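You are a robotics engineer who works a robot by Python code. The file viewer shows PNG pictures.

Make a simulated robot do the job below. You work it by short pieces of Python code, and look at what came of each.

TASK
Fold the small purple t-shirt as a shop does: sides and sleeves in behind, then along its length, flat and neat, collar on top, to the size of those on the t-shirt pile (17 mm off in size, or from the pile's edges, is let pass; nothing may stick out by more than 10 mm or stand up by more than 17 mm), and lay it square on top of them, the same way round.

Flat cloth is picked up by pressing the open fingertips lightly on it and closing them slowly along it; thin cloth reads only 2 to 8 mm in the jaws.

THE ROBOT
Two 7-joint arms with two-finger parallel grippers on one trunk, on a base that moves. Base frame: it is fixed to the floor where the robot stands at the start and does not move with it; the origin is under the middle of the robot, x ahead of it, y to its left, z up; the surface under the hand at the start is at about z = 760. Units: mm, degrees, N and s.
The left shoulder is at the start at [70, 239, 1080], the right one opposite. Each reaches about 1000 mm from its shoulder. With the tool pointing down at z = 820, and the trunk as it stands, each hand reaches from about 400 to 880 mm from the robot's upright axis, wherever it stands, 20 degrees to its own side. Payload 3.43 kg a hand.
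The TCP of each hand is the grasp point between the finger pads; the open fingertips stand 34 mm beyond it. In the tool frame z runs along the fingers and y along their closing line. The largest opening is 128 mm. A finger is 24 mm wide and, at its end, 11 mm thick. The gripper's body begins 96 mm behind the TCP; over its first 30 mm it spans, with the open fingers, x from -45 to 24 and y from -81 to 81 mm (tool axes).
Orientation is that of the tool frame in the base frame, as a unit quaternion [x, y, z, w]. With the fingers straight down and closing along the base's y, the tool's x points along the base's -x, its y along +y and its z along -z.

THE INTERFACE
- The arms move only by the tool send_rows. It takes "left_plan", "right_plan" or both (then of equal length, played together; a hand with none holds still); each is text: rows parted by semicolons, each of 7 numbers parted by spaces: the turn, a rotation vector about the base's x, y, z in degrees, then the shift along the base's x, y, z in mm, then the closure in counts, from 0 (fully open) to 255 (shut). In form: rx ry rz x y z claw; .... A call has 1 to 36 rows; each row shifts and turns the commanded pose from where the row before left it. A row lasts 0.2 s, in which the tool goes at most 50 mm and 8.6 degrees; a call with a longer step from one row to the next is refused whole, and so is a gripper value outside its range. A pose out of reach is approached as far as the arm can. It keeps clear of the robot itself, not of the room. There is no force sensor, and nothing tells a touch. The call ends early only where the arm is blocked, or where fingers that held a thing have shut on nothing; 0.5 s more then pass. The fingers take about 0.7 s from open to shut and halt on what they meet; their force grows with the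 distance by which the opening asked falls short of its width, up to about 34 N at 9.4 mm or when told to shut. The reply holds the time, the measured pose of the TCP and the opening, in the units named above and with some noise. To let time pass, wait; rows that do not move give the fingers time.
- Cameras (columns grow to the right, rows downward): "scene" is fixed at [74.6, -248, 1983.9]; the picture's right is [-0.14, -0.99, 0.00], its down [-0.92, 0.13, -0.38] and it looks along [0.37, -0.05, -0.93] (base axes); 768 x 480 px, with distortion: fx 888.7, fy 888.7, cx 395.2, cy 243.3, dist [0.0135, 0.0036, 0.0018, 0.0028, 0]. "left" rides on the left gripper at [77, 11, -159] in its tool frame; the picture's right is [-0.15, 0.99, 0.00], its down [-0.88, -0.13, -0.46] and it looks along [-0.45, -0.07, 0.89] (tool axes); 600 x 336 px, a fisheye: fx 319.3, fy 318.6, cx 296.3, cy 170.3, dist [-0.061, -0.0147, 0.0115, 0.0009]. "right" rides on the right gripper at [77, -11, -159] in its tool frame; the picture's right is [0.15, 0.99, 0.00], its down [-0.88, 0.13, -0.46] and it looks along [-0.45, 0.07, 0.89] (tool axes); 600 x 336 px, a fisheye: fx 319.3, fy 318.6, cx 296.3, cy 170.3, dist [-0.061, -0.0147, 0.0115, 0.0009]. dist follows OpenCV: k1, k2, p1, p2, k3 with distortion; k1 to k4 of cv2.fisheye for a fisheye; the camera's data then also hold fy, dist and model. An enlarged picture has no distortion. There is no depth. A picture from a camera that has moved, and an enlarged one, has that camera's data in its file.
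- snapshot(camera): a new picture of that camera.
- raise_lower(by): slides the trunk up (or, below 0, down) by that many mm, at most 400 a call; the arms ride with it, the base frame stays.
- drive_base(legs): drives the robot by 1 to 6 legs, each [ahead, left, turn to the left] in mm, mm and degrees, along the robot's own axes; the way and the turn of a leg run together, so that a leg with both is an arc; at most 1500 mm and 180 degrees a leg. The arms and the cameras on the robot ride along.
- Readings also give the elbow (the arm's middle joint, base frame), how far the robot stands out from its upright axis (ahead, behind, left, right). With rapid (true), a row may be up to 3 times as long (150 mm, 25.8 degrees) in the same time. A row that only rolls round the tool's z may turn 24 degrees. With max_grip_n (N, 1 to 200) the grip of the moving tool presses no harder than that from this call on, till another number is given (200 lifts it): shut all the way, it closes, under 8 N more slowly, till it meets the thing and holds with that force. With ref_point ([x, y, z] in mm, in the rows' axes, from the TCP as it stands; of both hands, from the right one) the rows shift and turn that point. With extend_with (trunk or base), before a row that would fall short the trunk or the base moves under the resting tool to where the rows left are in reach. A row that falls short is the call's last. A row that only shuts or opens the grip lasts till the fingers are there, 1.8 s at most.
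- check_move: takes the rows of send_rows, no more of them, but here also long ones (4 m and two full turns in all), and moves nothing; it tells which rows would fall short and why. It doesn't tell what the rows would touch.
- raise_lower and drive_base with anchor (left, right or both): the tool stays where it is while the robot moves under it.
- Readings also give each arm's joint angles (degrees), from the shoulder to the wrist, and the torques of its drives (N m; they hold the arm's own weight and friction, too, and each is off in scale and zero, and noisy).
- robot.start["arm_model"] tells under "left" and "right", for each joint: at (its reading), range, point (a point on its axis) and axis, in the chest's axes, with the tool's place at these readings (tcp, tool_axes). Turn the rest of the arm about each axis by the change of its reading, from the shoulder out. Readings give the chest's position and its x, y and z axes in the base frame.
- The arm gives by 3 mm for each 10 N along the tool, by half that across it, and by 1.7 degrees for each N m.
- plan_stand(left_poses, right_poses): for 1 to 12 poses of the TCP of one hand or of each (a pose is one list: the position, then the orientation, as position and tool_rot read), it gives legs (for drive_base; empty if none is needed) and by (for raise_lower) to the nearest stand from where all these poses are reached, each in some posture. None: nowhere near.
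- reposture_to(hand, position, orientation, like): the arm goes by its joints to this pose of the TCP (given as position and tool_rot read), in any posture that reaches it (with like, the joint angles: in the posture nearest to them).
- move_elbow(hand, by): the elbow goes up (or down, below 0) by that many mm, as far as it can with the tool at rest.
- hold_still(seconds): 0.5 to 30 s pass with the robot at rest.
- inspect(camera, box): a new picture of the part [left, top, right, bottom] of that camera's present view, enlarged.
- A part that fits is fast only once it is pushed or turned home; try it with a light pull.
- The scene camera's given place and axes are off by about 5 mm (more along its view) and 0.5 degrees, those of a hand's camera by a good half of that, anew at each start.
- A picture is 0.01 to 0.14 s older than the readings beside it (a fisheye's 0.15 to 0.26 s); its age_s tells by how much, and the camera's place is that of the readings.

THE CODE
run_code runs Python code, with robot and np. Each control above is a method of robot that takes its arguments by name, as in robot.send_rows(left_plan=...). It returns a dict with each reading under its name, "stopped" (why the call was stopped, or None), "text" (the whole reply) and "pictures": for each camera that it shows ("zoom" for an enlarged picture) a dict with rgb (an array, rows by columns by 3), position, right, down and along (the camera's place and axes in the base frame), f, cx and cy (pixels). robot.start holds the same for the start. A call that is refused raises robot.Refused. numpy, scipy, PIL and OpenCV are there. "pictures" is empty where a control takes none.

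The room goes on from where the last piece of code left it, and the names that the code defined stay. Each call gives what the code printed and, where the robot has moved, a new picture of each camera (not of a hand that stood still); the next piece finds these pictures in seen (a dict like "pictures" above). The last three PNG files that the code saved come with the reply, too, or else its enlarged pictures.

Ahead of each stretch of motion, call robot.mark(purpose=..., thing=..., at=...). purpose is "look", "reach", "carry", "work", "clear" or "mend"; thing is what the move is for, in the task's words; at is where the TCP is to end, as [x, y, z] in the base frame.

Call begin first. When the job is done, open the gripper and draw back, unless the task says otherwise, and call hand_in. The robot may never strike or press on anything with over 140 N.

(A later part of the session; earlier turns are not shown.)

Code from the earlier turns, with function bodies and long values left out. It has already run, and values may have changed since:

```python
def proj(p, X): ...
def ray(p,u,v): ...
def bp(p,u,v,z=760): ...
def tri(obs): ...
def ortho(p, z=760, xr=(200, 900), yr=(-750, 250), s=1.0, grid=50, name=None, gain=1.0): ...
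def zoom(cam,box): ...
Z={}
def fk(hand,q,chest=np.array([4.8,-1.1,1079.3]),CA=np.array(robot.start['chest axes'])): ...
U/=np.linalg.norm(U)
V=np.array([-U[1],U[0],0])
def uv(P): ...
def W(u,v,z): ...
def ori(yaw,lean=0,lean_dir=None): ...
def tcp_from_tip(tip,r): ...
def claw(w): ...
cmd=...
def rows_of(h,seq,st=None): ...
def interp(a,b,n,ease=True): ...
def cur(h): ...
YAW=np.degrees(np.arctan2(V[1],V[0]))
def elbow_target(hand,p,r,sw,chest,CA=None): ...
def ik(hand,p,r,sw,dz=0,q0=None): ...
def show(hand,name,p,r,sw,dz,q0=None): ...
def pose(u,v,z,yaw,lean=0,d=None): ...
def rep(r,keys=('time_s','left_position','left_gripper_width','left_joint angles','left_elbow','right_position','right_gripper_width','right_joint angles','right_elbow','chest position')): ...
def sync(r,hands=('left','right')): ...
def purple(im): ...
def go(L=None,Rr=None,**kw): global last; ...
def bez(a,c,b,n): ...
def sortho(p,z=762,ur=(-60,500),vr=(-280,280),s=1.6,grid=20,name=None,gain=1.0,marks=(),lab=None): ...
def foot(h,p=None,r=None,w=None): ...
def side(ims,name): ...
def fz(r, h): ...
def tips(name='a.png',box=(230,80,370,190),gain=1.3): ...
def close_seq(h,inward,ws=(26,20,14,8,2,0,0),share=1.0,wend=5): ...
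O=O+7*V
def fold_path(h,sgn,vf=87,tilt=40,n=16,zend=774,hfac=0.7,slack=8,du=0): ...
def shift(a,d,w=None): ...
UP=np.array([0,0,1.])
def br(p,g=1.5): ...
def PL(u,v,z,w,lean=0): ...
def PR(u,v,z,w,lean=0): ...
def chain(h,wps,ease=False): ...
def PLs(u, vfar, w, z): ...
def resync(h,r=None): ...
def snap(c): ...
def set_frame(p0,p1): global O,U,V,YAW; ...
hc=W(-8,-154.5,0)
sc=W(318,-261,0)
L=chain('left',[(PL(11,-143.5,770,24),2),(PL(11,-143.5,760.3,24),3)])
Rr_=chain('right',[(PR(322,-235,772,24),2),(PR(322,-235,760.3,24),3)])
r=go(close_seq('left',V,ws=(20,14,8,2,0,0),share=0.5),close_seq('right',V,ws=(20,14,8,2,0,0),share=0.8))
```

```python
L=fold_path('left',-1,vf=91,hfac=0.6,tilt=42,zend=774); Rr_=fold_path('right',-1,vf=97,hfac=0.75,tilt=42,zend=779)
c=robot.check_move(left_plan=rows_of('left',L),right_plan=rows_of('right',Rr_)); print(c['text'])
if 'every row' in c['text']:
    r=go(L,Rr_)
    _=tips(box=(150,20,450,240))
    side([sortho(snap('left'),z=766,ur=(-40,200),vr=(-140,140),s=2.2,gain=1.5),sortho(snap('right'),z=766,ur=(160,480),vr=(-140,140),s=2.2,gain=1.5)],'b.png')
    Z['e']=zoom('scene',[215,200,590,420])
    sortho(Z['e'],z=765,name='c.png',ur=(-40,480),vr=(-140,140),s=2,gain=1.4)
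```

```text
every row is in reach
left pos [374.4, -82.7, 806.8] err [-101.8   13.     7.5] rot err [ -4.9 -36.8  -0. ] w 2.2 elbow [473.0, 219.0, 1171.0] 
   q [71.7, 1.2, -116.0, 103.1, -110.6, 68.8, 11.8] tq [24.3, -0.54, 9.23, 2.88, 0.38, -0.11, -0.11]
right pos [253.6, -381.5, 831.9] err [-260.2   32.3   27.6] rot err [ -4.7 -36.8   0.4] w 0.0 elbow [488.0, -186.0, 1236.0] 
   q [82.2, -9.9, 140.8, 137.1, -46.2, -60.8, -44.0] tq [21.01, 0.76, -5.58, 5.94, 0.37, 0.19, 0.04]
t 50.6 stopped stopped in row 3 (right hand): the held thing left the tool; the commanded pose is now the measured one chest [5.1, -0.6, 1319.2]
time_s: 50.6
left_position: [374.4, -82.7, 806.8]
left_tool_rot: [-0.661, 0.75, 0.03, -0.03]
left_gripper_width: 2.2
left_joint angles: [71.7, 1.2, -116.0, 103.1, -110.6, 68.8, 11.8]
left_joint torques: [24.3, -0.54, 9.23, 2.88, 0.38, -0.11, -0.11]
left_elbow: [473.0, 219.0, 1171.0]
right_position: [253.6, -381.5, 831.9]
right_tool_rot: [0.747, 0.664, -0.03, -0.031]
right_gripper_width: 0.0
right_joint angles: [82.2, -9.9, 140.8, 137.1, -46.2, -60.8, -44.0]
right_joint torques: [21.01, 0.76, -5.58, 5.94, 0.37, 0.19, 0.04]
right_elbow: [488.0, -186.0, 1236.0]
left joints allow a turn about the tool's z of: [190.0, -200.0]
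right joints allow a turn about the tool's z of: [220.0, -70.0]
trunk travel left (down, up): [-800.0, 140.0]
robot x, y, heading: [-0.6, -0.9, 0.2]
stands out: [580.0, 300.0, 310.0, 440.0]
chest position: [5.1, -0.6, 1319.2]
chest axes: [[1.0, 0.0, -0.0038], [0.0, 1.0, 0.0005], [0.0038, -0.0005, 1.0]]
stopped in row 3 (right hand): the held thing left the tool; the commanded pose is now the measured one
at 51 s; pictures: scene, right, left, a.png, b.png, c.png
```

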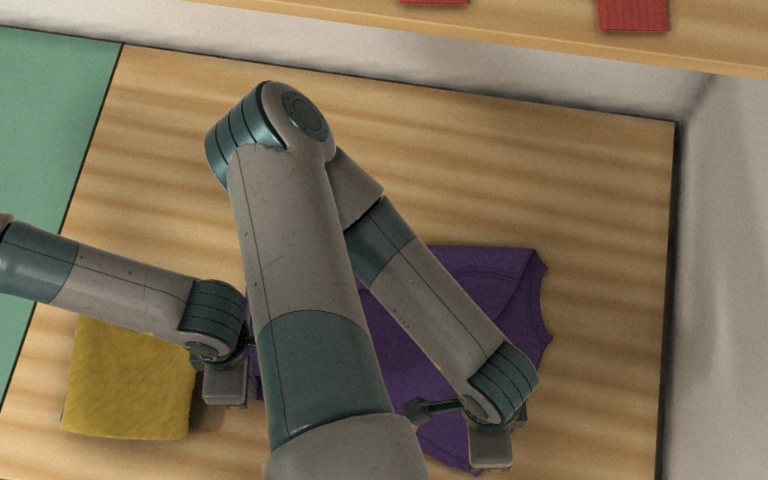

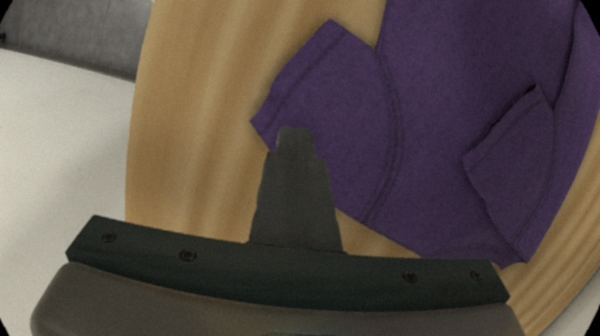

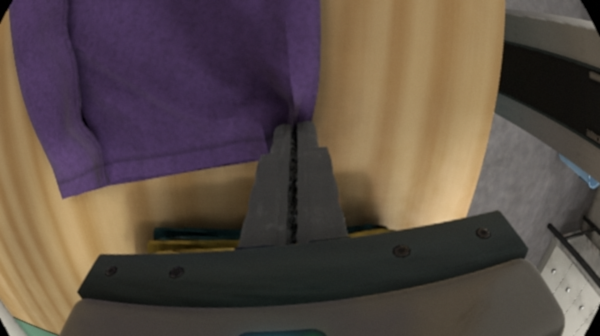

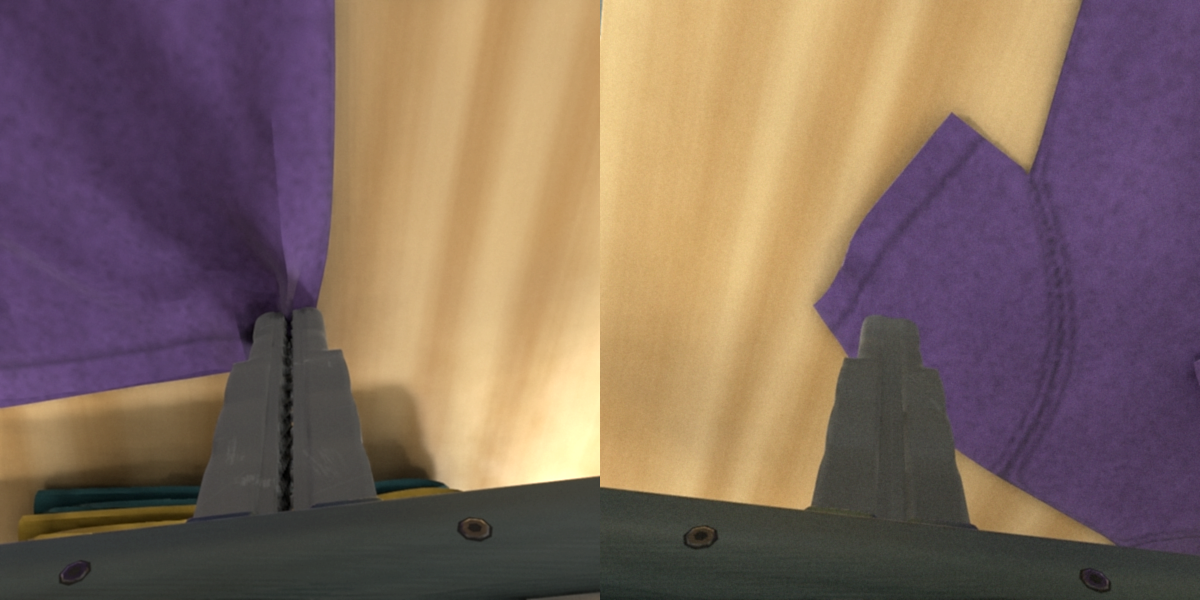

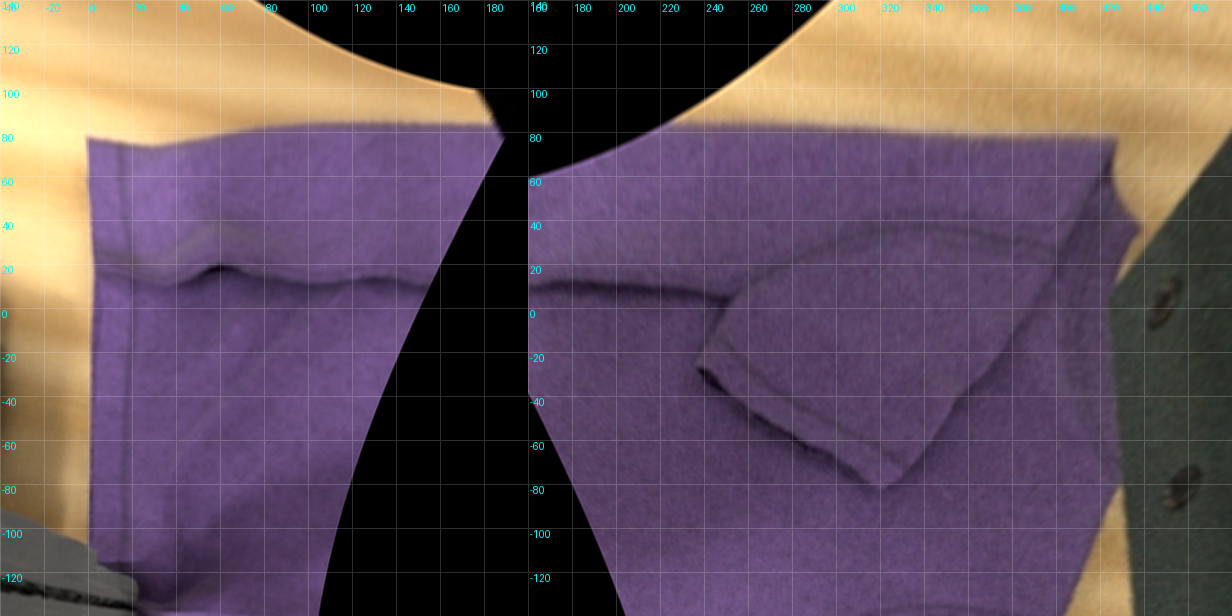

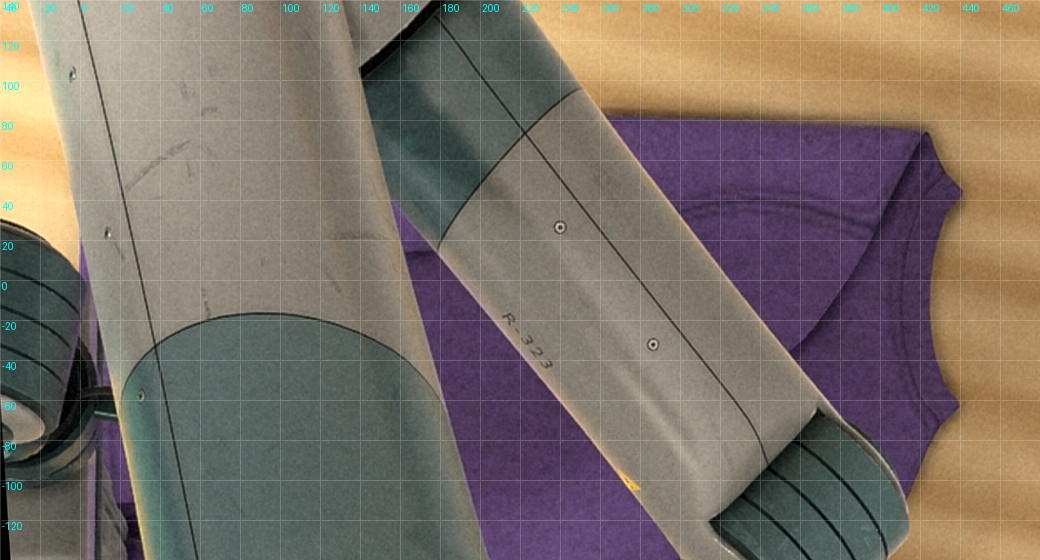

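```python
resync('left'); resync('right'); cmd['right']['w']=0; cmd['left']['w']=0
print('corner',uv(bp(_[1],213,305,763)))
cu,cv=uv(bp(_[1],213,305,763))
Rr_=chain('right',[(PR(cu-4,cv+34,784,34),3),(PR(cu-4,cv+34,760.3,34),4)])
robot.mark(purpose='mend',thing='small purple t-shirt: take the near sleeve again',at=[float(x) for x in Rr_[-1][0]])
c=robot.check_move(right_plan=rows_of('right',Rr_)); print(c['text'])
if 'every row' in c['text']:
    r=go(None,Rr_); _=tips()
```

```text
corner [ 325.3 -257.7]
every row is in reach
right pos [245.9, -379.8, 796.3] err [-0.2  0.   2. ] rot err [-0.1  0.1  0.1] w 34.0 elbow [476.0, -189.0, 1188.0] 
   q [75.5, -9.4, 143.0, 135.2, -36.5, -67.3, -47.7] tq [18.45, 0.84, -4.22, 5.5, 0.45, 0.24, -0.02]
t 52.4 stopped None chest [4.8, -0.7, 1319.4]
at 52 s; pictures: scene, right, a.png
```

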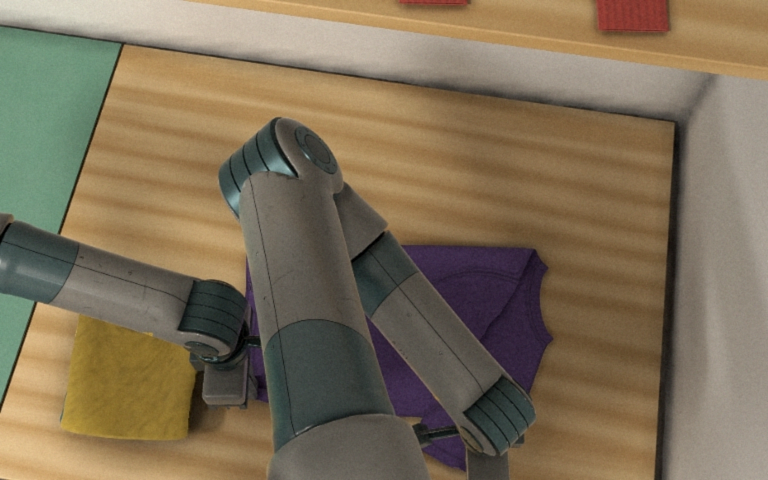

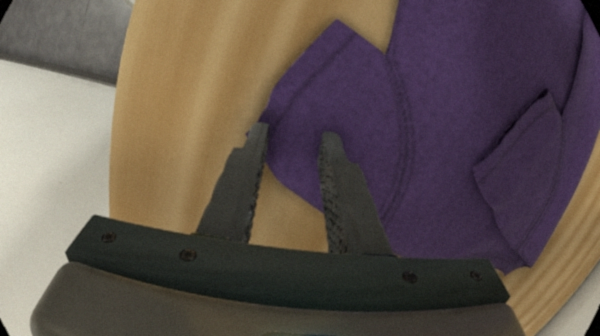

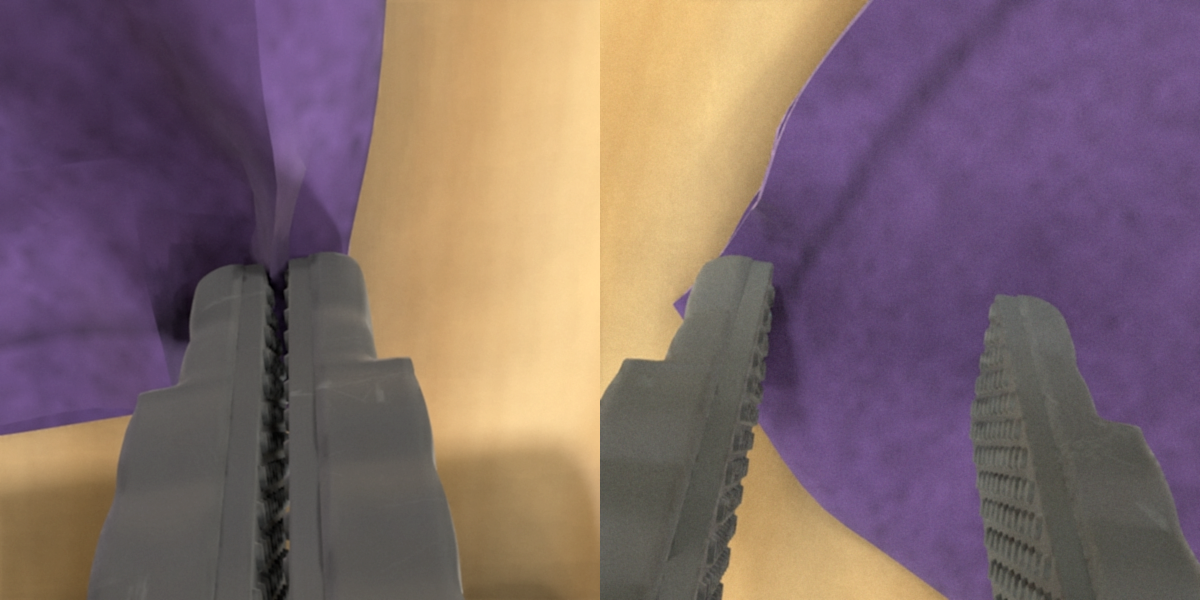

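```python
r=go(None,close_seq('right',V,ws=(28,22,16,10,4,0,0),share=1.0))
_=tips()
Z['e']=zoom('scene',[215,200,590,480])
sortho(Z['e'],z=763,name='c.png',ur=(-40,480),vr=(-280,140),s=2,gain=1.4)
for h in ('left','right'): print(h,uv(cmd[h]['p']+34*cmd[h]['r'].apply([0,0,1])))
```

```text
right pos [260.1, -381.8, 796.2] err [-0.4 -0.2  1.9] rot err [0.2 0.3 0.1] w 4.8 elbow [479.0, -188.0, 1200.0] 
   q [77.2, -9.6, 142.6, 133.7, -38.6, -64.8, -45.7] tq [19.93, -0.15, -4.35, 4.5, 0.81, -0.22, 0.0]
t 59.0 stopped None chest [4.5, -0.6, 1319.3]
left [  10.8 -136. ]
right [ 321.3 -209.2]
at 59 s; pictures: scene, right, a.png, c.png
```

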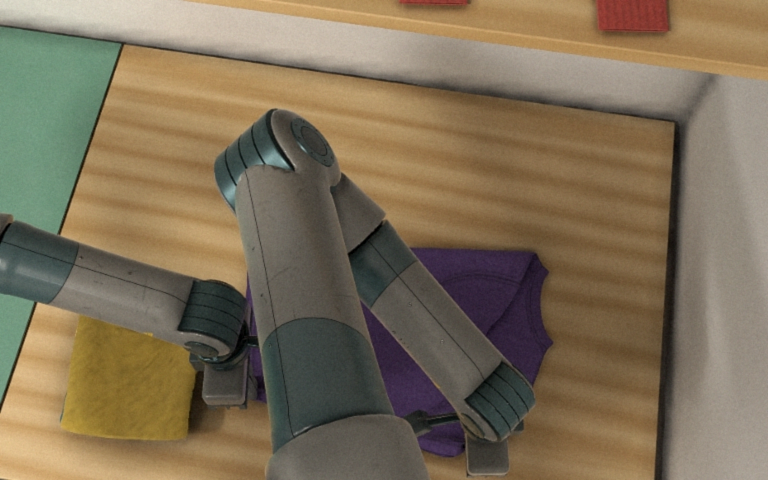

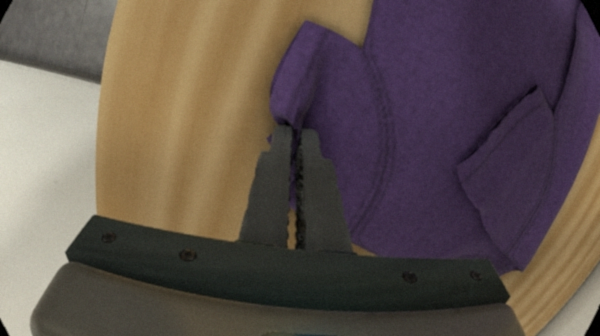

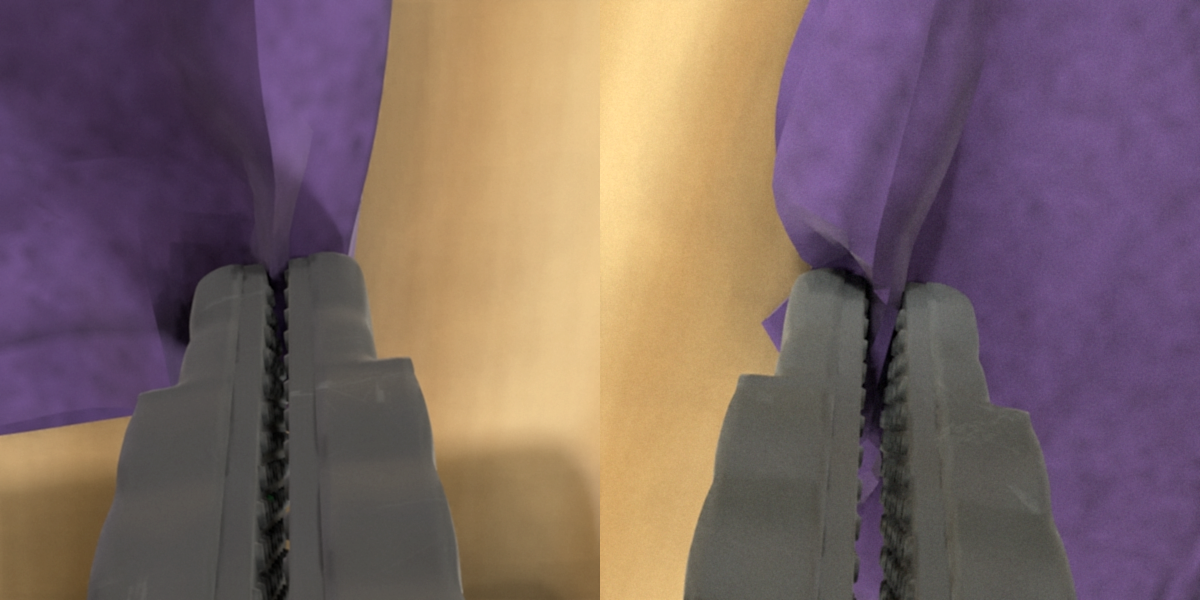

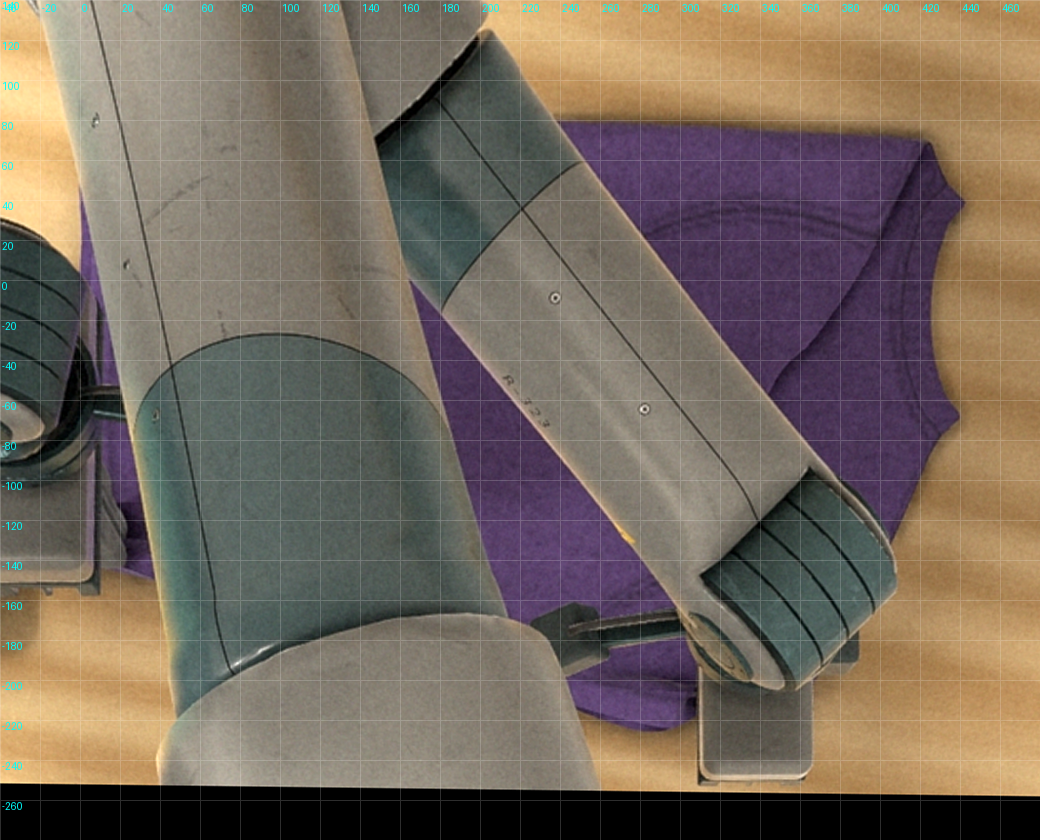

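```python
L2=[cur('left')]*2+L[2:]
Rr_=fold_path('right',-1,vf=101,hfac=0.75,tilt=42,zend=779)
robot.mark(purpose='work',thing='small purple t-shirt: fold the near side and sleeve in',at=[float(x) for x in Rr_[-1][0]])
c=robot.check_move(left_plan=rows_of('left',L2),right_plan=rows_of('right',Rr_)); print(c['text'])
def views():
    global _
    _=tips(box=(150,20,450,240))
    side([sortho(snap('left'),z=766,ur=(-40,200),vr=(-140,140),s=2.2,gain=1.5),sortho(snap('right'),z=766,ur=(160,480),vr=(-140,140),s=2.2,gain=1.5)],'b.png')
    Z['e']=zoom('scene',[215,200,590,420])
    sortho(Z['e'],z=765,name='c.png',ur=(-40,480),vr=(-140,140),s=2,gain=1.4)
if 'every row' in c['text']:
    r=go(L2,Rr_); views()
```

```text
every row is in reach
left pos [476.7, -95.9, 799.6] err [ 0.5 -0.2  0.3] rot err [-0.1 -0.2  0.1] w 2.2 elbow [435.0, 120.0, 1128.0] 
   q [63.4, -11.9, -104.7, 38.8, -70.3, 94.0, -46.5] tq [27.52, -4.13, 6.5, 2.09, 0.73, 0.55, 0.04]
right pos [488.1, -410.2, 804.2] err [ 0.2 -0.3 -0.1] rot err [ 0.2 -0.1  0.1] w 4.5 elbow [479.0, -216.0, 1192.0] 
   q [75.0, -6.7, 124.1, 62.9, -124.5, -81.4, 50.6] tq [29.05, 0.44, -7.08, 0.98, 0.01, -0.52, -0.05]
t 63.7 stopped None chest [6.3, -1.5, 1319.7]
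at 64 s; pictures: scene, right, left, a.png, b.png, c.png
```

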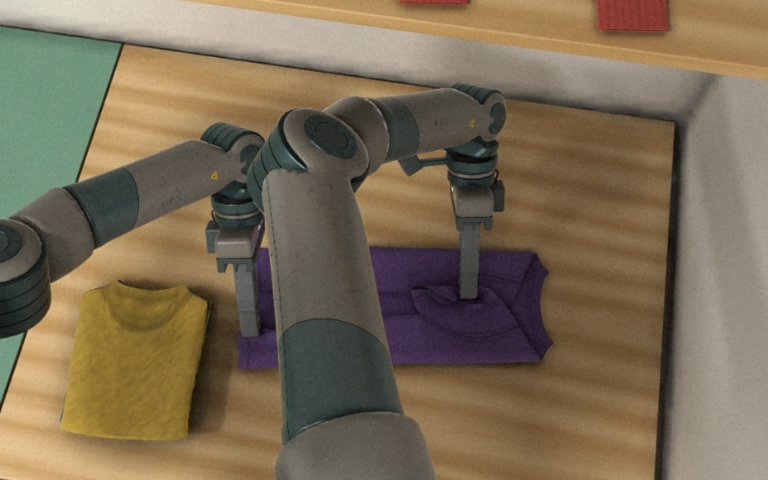

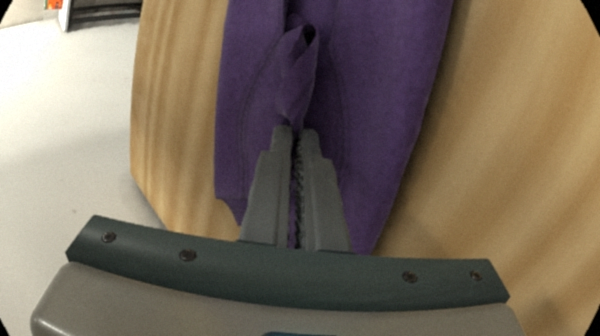

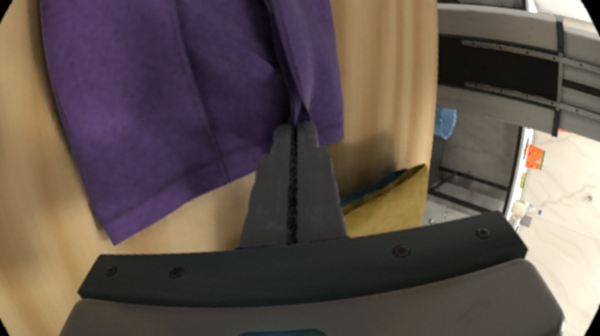

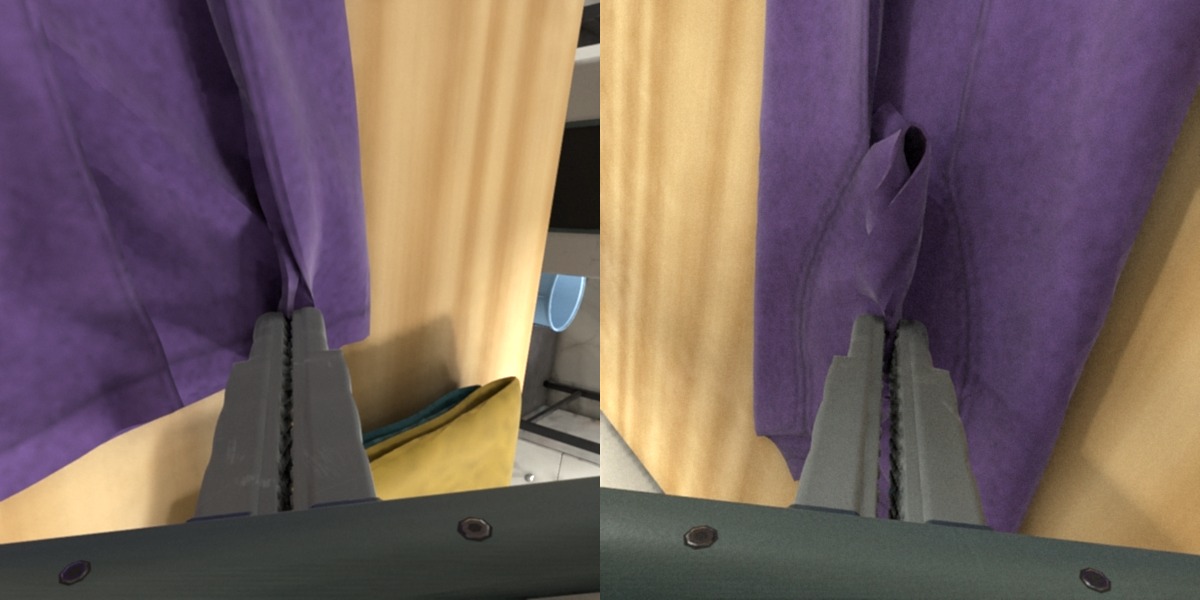

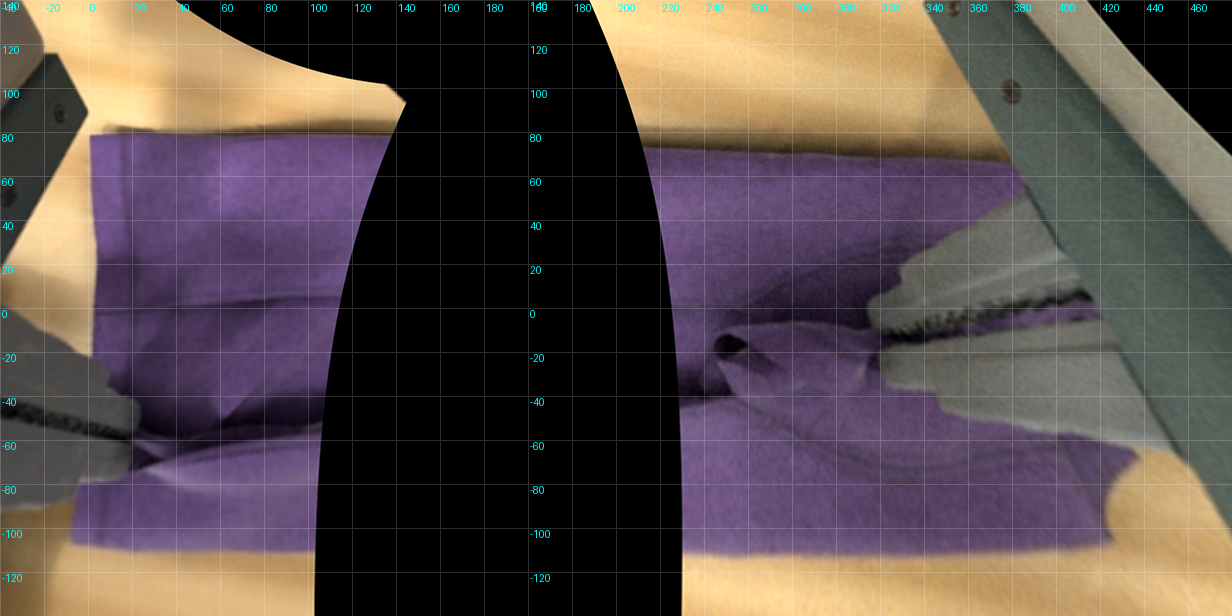

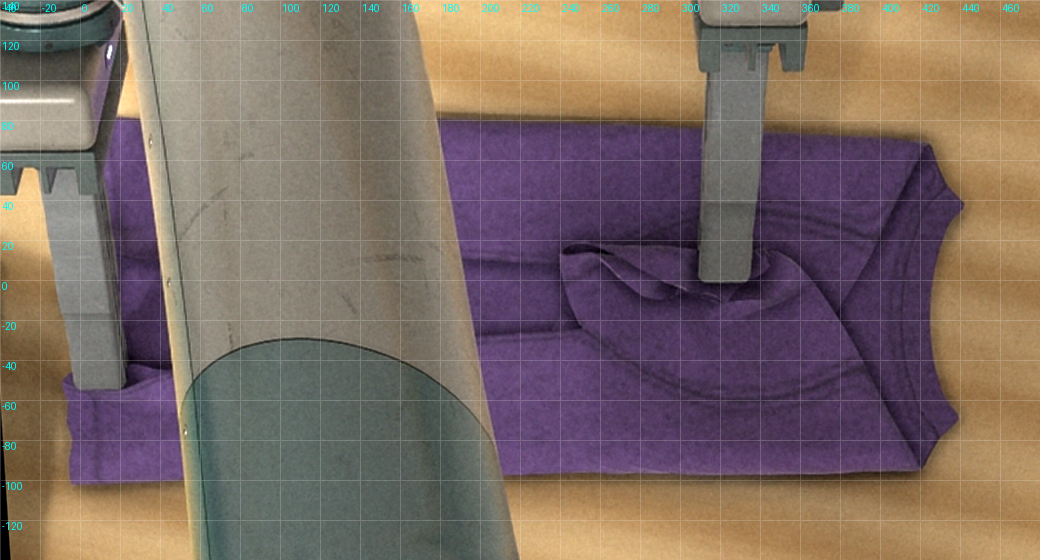

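```python
a=cur('left'); b=cur('right')
L=chain('left',[(shift(a,8*V+2*U+6*UP),3),(shift(a,20*V+4*U+6*UP),3),(shift(a,27*V+5*U+1*UP),3)])
Rr_=chain('right',[(shift(b,-25*V+4*U+32*UP),2),(shift(b,-50*V+9*U+50*UP),2),(shift(b,-22*V+11*U+28*UP),2),(shift(b,-6*V+11*U+0*UP),3)])
r=go(L,Rr_); views()
```

```text
left pos [502.3, -105.1, 801.2] err [-0.1 -1.1  0.9] rot err [-0.2  0.1  0.1] w 2.2 elbow [405.0, 49.0, 1130.0] 
   q [61.7, -22.1, -105.4, 14.3, -71.0, 99.7, -59.8] tq [27.28, -6.28, 2.82, -0.24, 0.59, 0.63, -0.04]
right pos [480.9, -420.0, 804.3] err [0.3 0.1 0. ] rot err [ 0.2 -0.1  0.1] w 4.6 elbow [479.0, -219.0, 1190.0] 
   q [74.8, -6.3, 123.6, 64.0, -124.2, -81.0, 49.0] tq [28.23, 1.6, -7.09, 1.38, 0.06, -0.47, -0.04]
t 66.3 stopped None chest [6.2, -1.7, 1319.4]
at 66 s; pictures: scene, right, left, a.png, b.png, c.png
```

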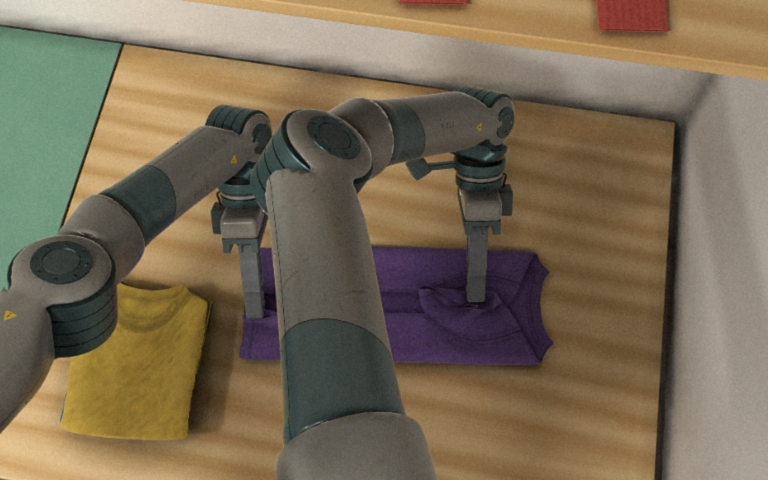

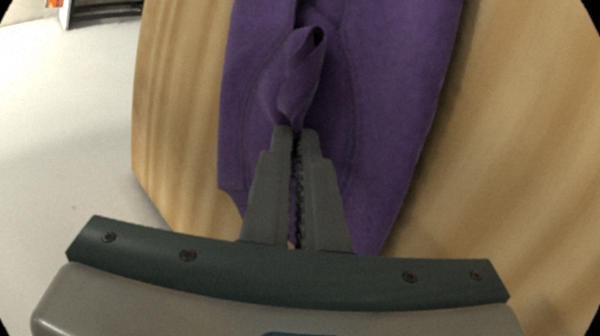

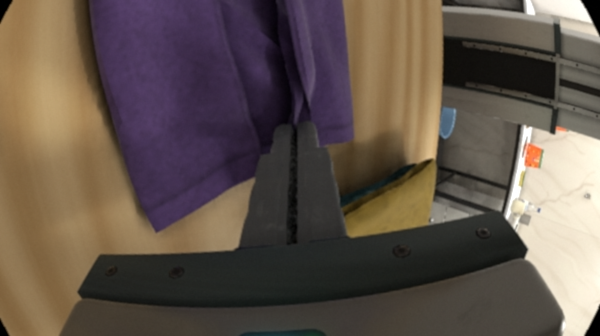

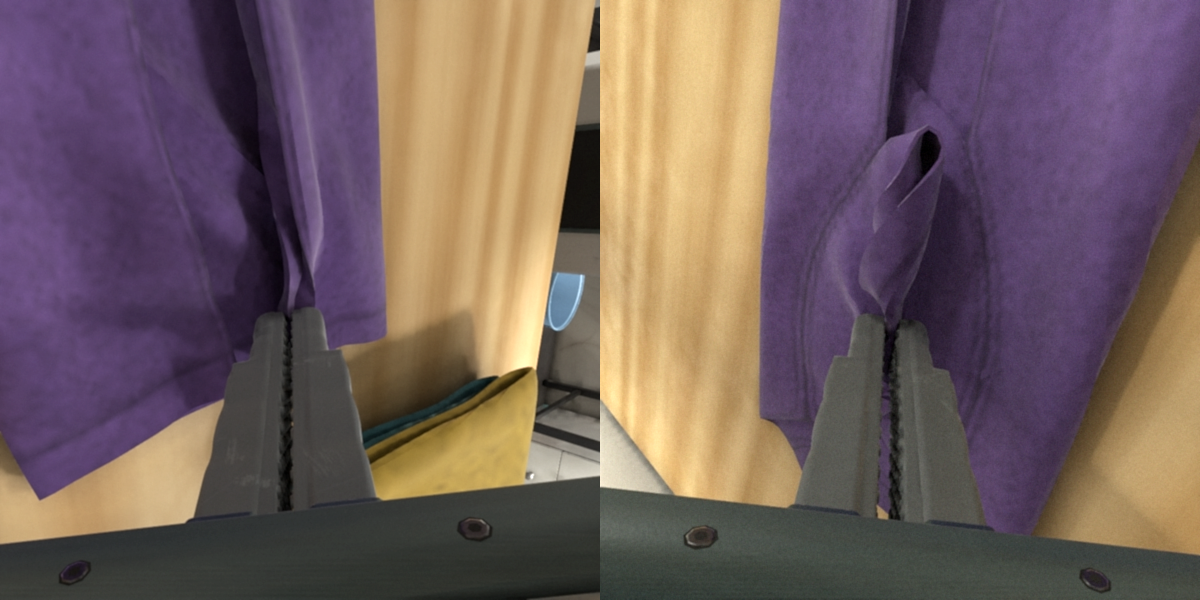

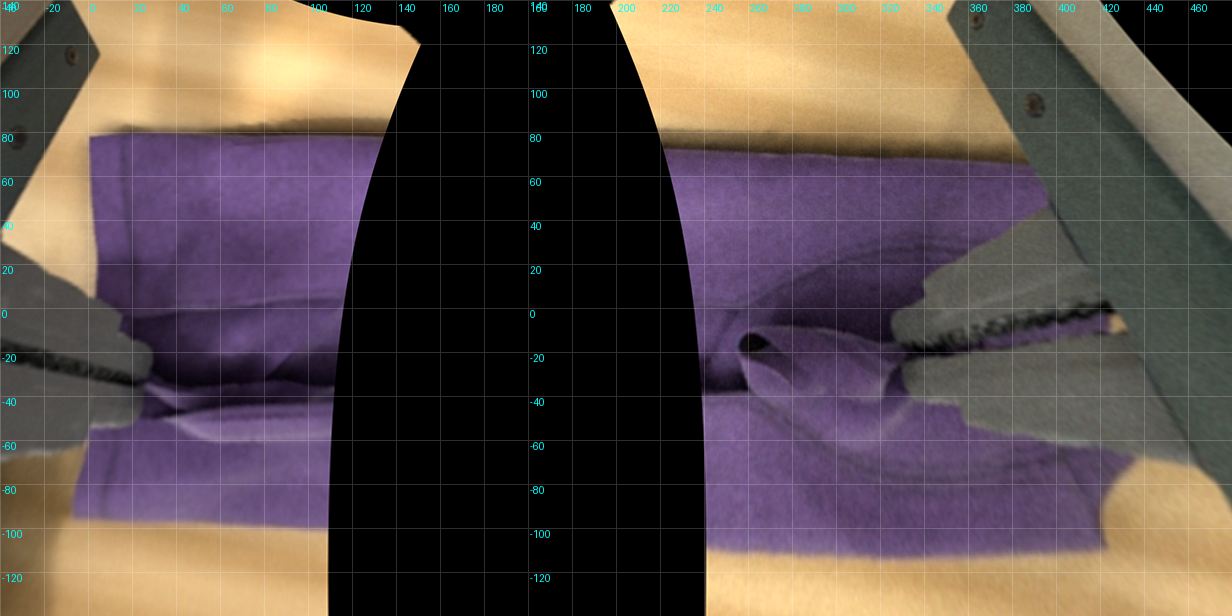

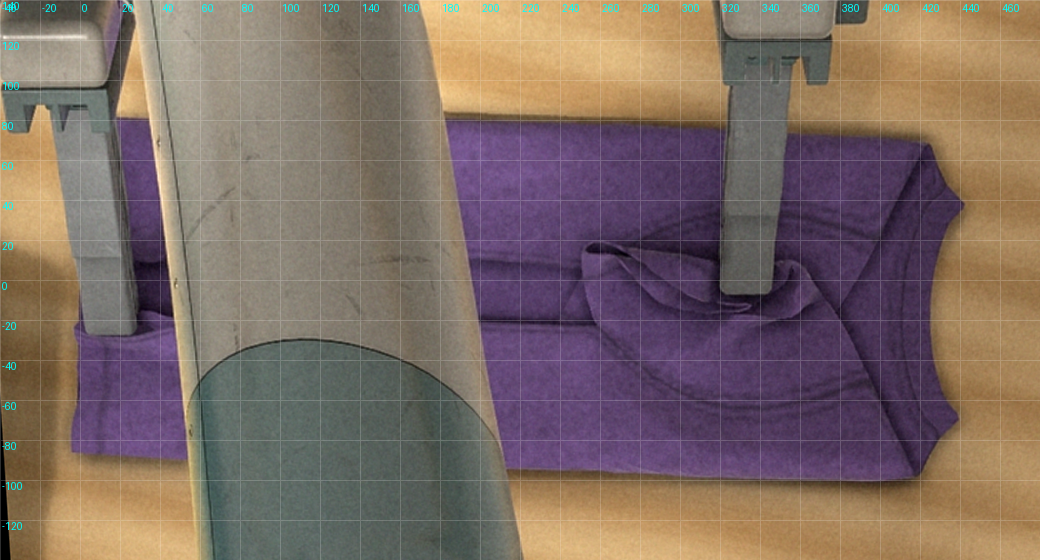

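```python
def tipof(h): return cmd[h]['p']+34*cmd[h]['r'].apply([0,0,1])
(ul,vl),(ur_,vr_)=uv(tipof('left')),uv(tipof('right')); print(ul,vl,tipof('left')[2],ur_,vr_,tipof('right')[2])
L=chain('left',[(PL(ul,vl+5,785,30,35),2),(PL(ul,vl+12,790,56,14),3),(PL(ul+2,vl+10,784,56,-10),4)])
Rr_=chain('right',[(PR(ur_,vr_+5,789,30,35),2),(PR(ur_,vr_+10,795,60,14),3),(PR(ur_-3,vr_+4,785,60,-10),4)])
robot.mark(purpose='clear',thing='small purple t-shirt: near side',at=[float(x) for x in Rr_[-1][0]])
c=robot.check_move(left_plan=rows_of('left',L),right_plan=rows_of('right',Rr_)); print(c['text'])
if 'every row' in c['text']:
    r=go(L,Rr_); views()
```

```text
16.0 -26.2 775.0 332.3 -8.8 779.0
every row is in reach
left pos [481.1, -103.4, 820.2] err [-2.5  0.3  2.7] rot err [ 0.  -0.   0.1] w 56.2 elbow [485.0, 196.0, 1215.0] 
   q [78.1, -2.1, -119.6, 96.2, -117.9, 65.2, 13.3] tq [25.05, -0.77, 9.39, 0.89, 0.07, 0.08, -0.09]
right pos [457.3, -413.9, 818.3] err [ 0.8  0.1 -0.2] rot err [-0.2 -0.1  0.2] w 60.4 elbow [491.0, -164.0, 1274.0] 
   q [87.1, -13.2, 135.4, 116.5, -50.0, -55.0, -24.8] tq [24.37, -0.22, -7.47, 3.89, 0.7, 0.02, -0.07]
t 68.7 stopped None chest [5.7, -1.1, 1318.9]
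at 69 s; pictures: scene, right, left, a.png, b.png, c.png
```

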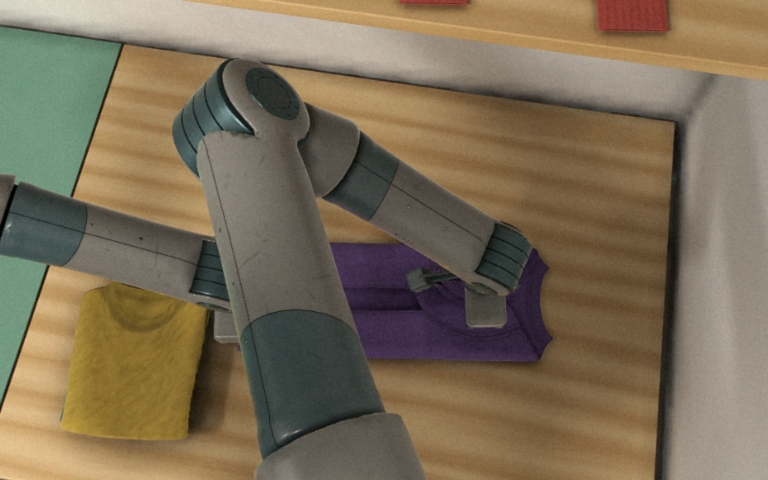

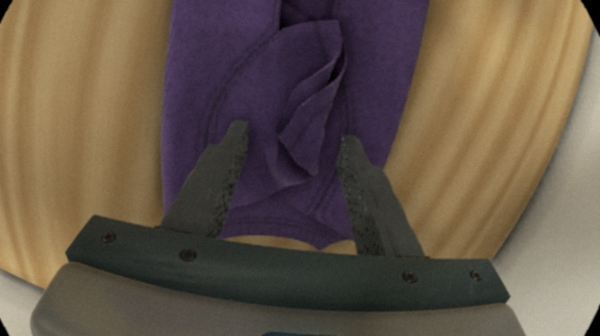

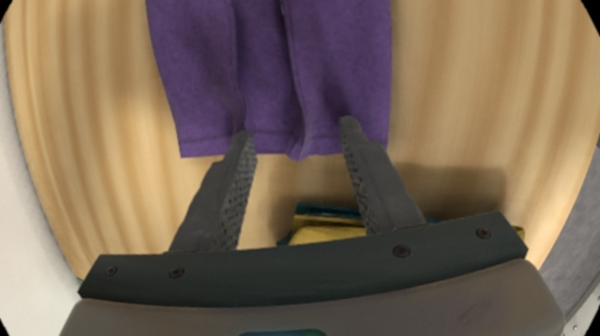

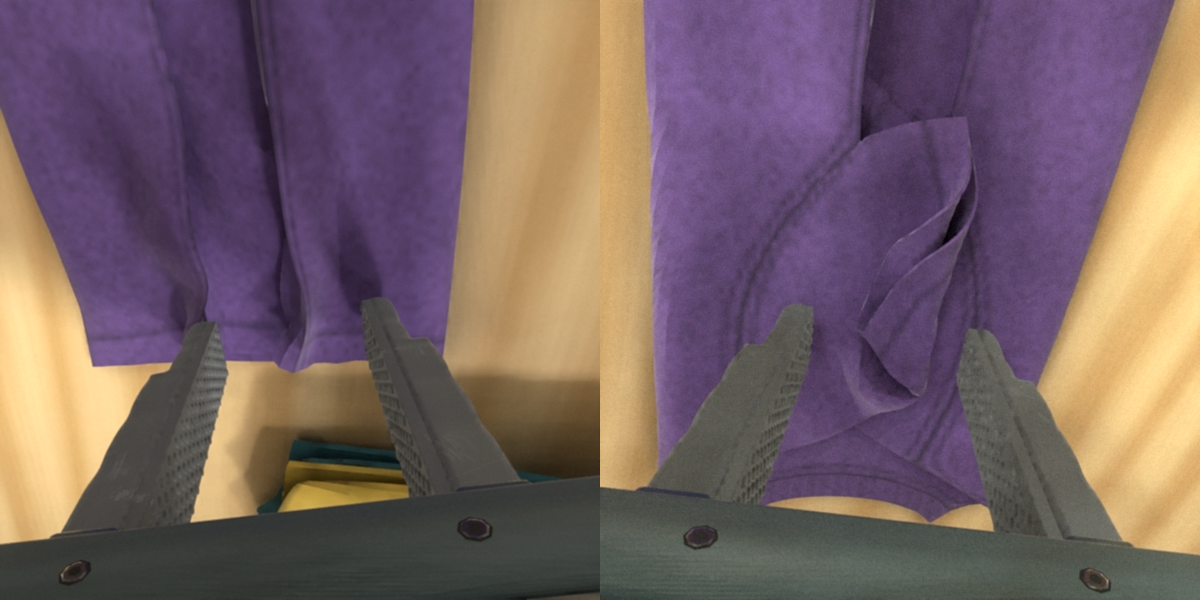

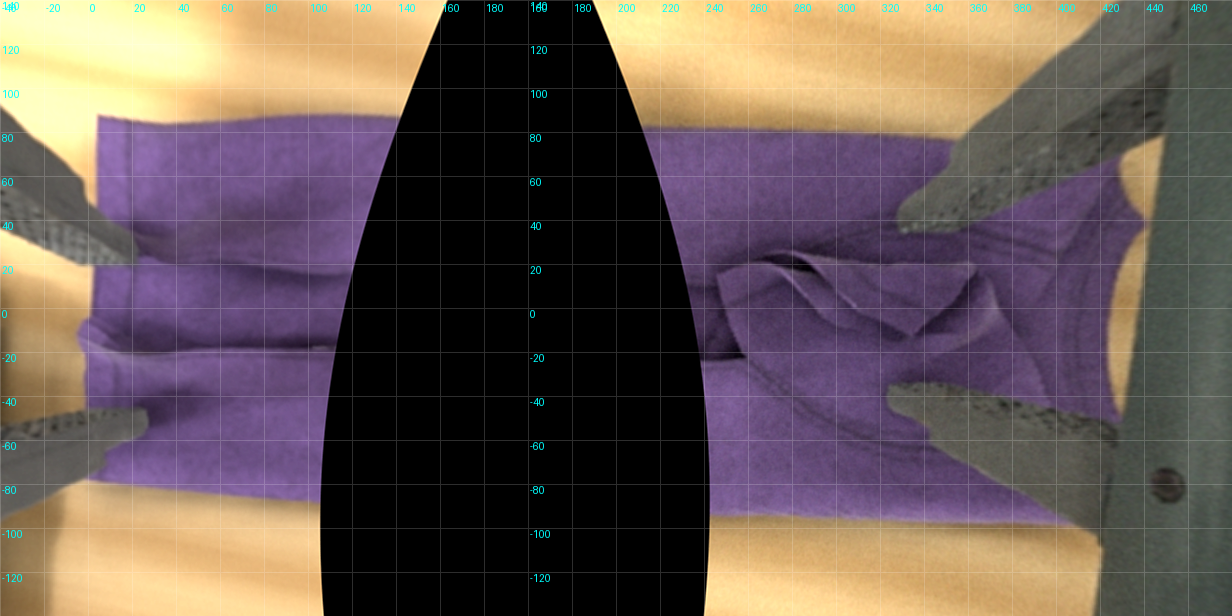

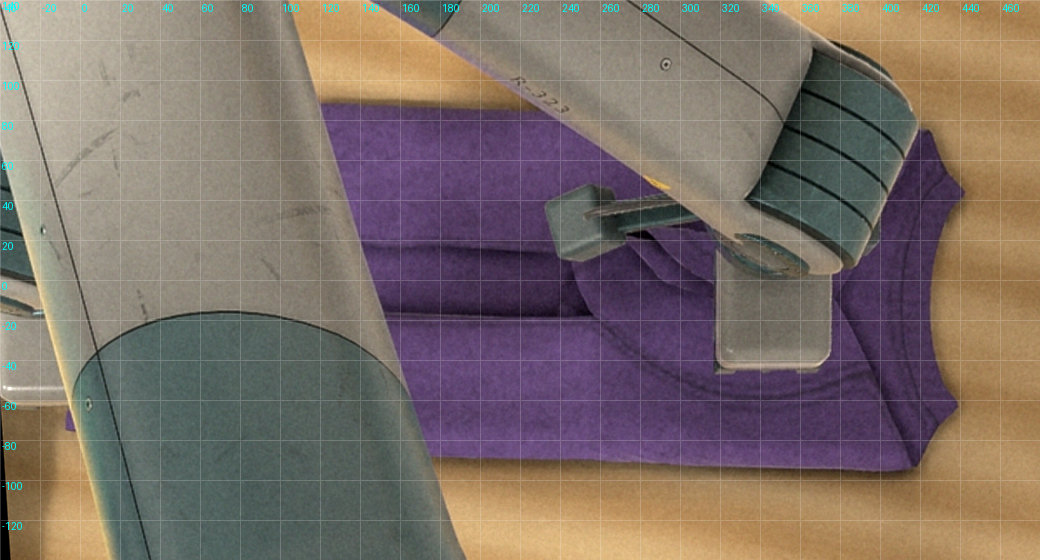

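```python
resync('left'); resync('right')
L=chain('left',[(PL(14,-10,782,56,-11),1),(PL(14,40,781,56,-11),8)])
Rr_=chain('right',[(PR(330,0,781,60,-11),1),(PR(328,88,780,60,-11),8)])
robot.mark(purpose='work',thing='small purple t-shirt: stroke the near sleeve flat',at=[float(x) for x in Rr_[-1][0]])
c=robot.check_move(left_plan=rows_of('left',L),right_plan=rows_of('right',Rr_)); print(c['text'])
if 'every row' in c['text']:
    r=go(L,Rr_); views()
```

```text
every row is in reach
left pos [538.6, -106.6, 814.8] err [-0.7  0.   0.4] rot err [0.1 0.  0.1] w 56.2 elbow [484.0, 194.0, 1214.0] 
   q [77.9, -2.2, -118.6, 86.9, -114.6, 62.1, 4.1] tq [27.45, -0.84, 9.6, 0.88, -0.07, -0.05, -0.02]
right pos [547.7, -423.2, 813.2] err [-0.5  0.9 -0.2] rot err [ 0.3  0.  -0.3] w 60.4 elbow [495.0, -181.0, 1290.0] 
   q [89.3, -10.8, 136.0, 102.0, -61.3, -46.5, -10.3] tq [26.48, -0.32, -7.21, 1.94, 0.71, 0.14, -0.03]
t 71.9 stopped None chest [6.0, -1.3, 1318.3]
at 72 s; pictures: scene, right, left, a.png, b.png, c.png
```

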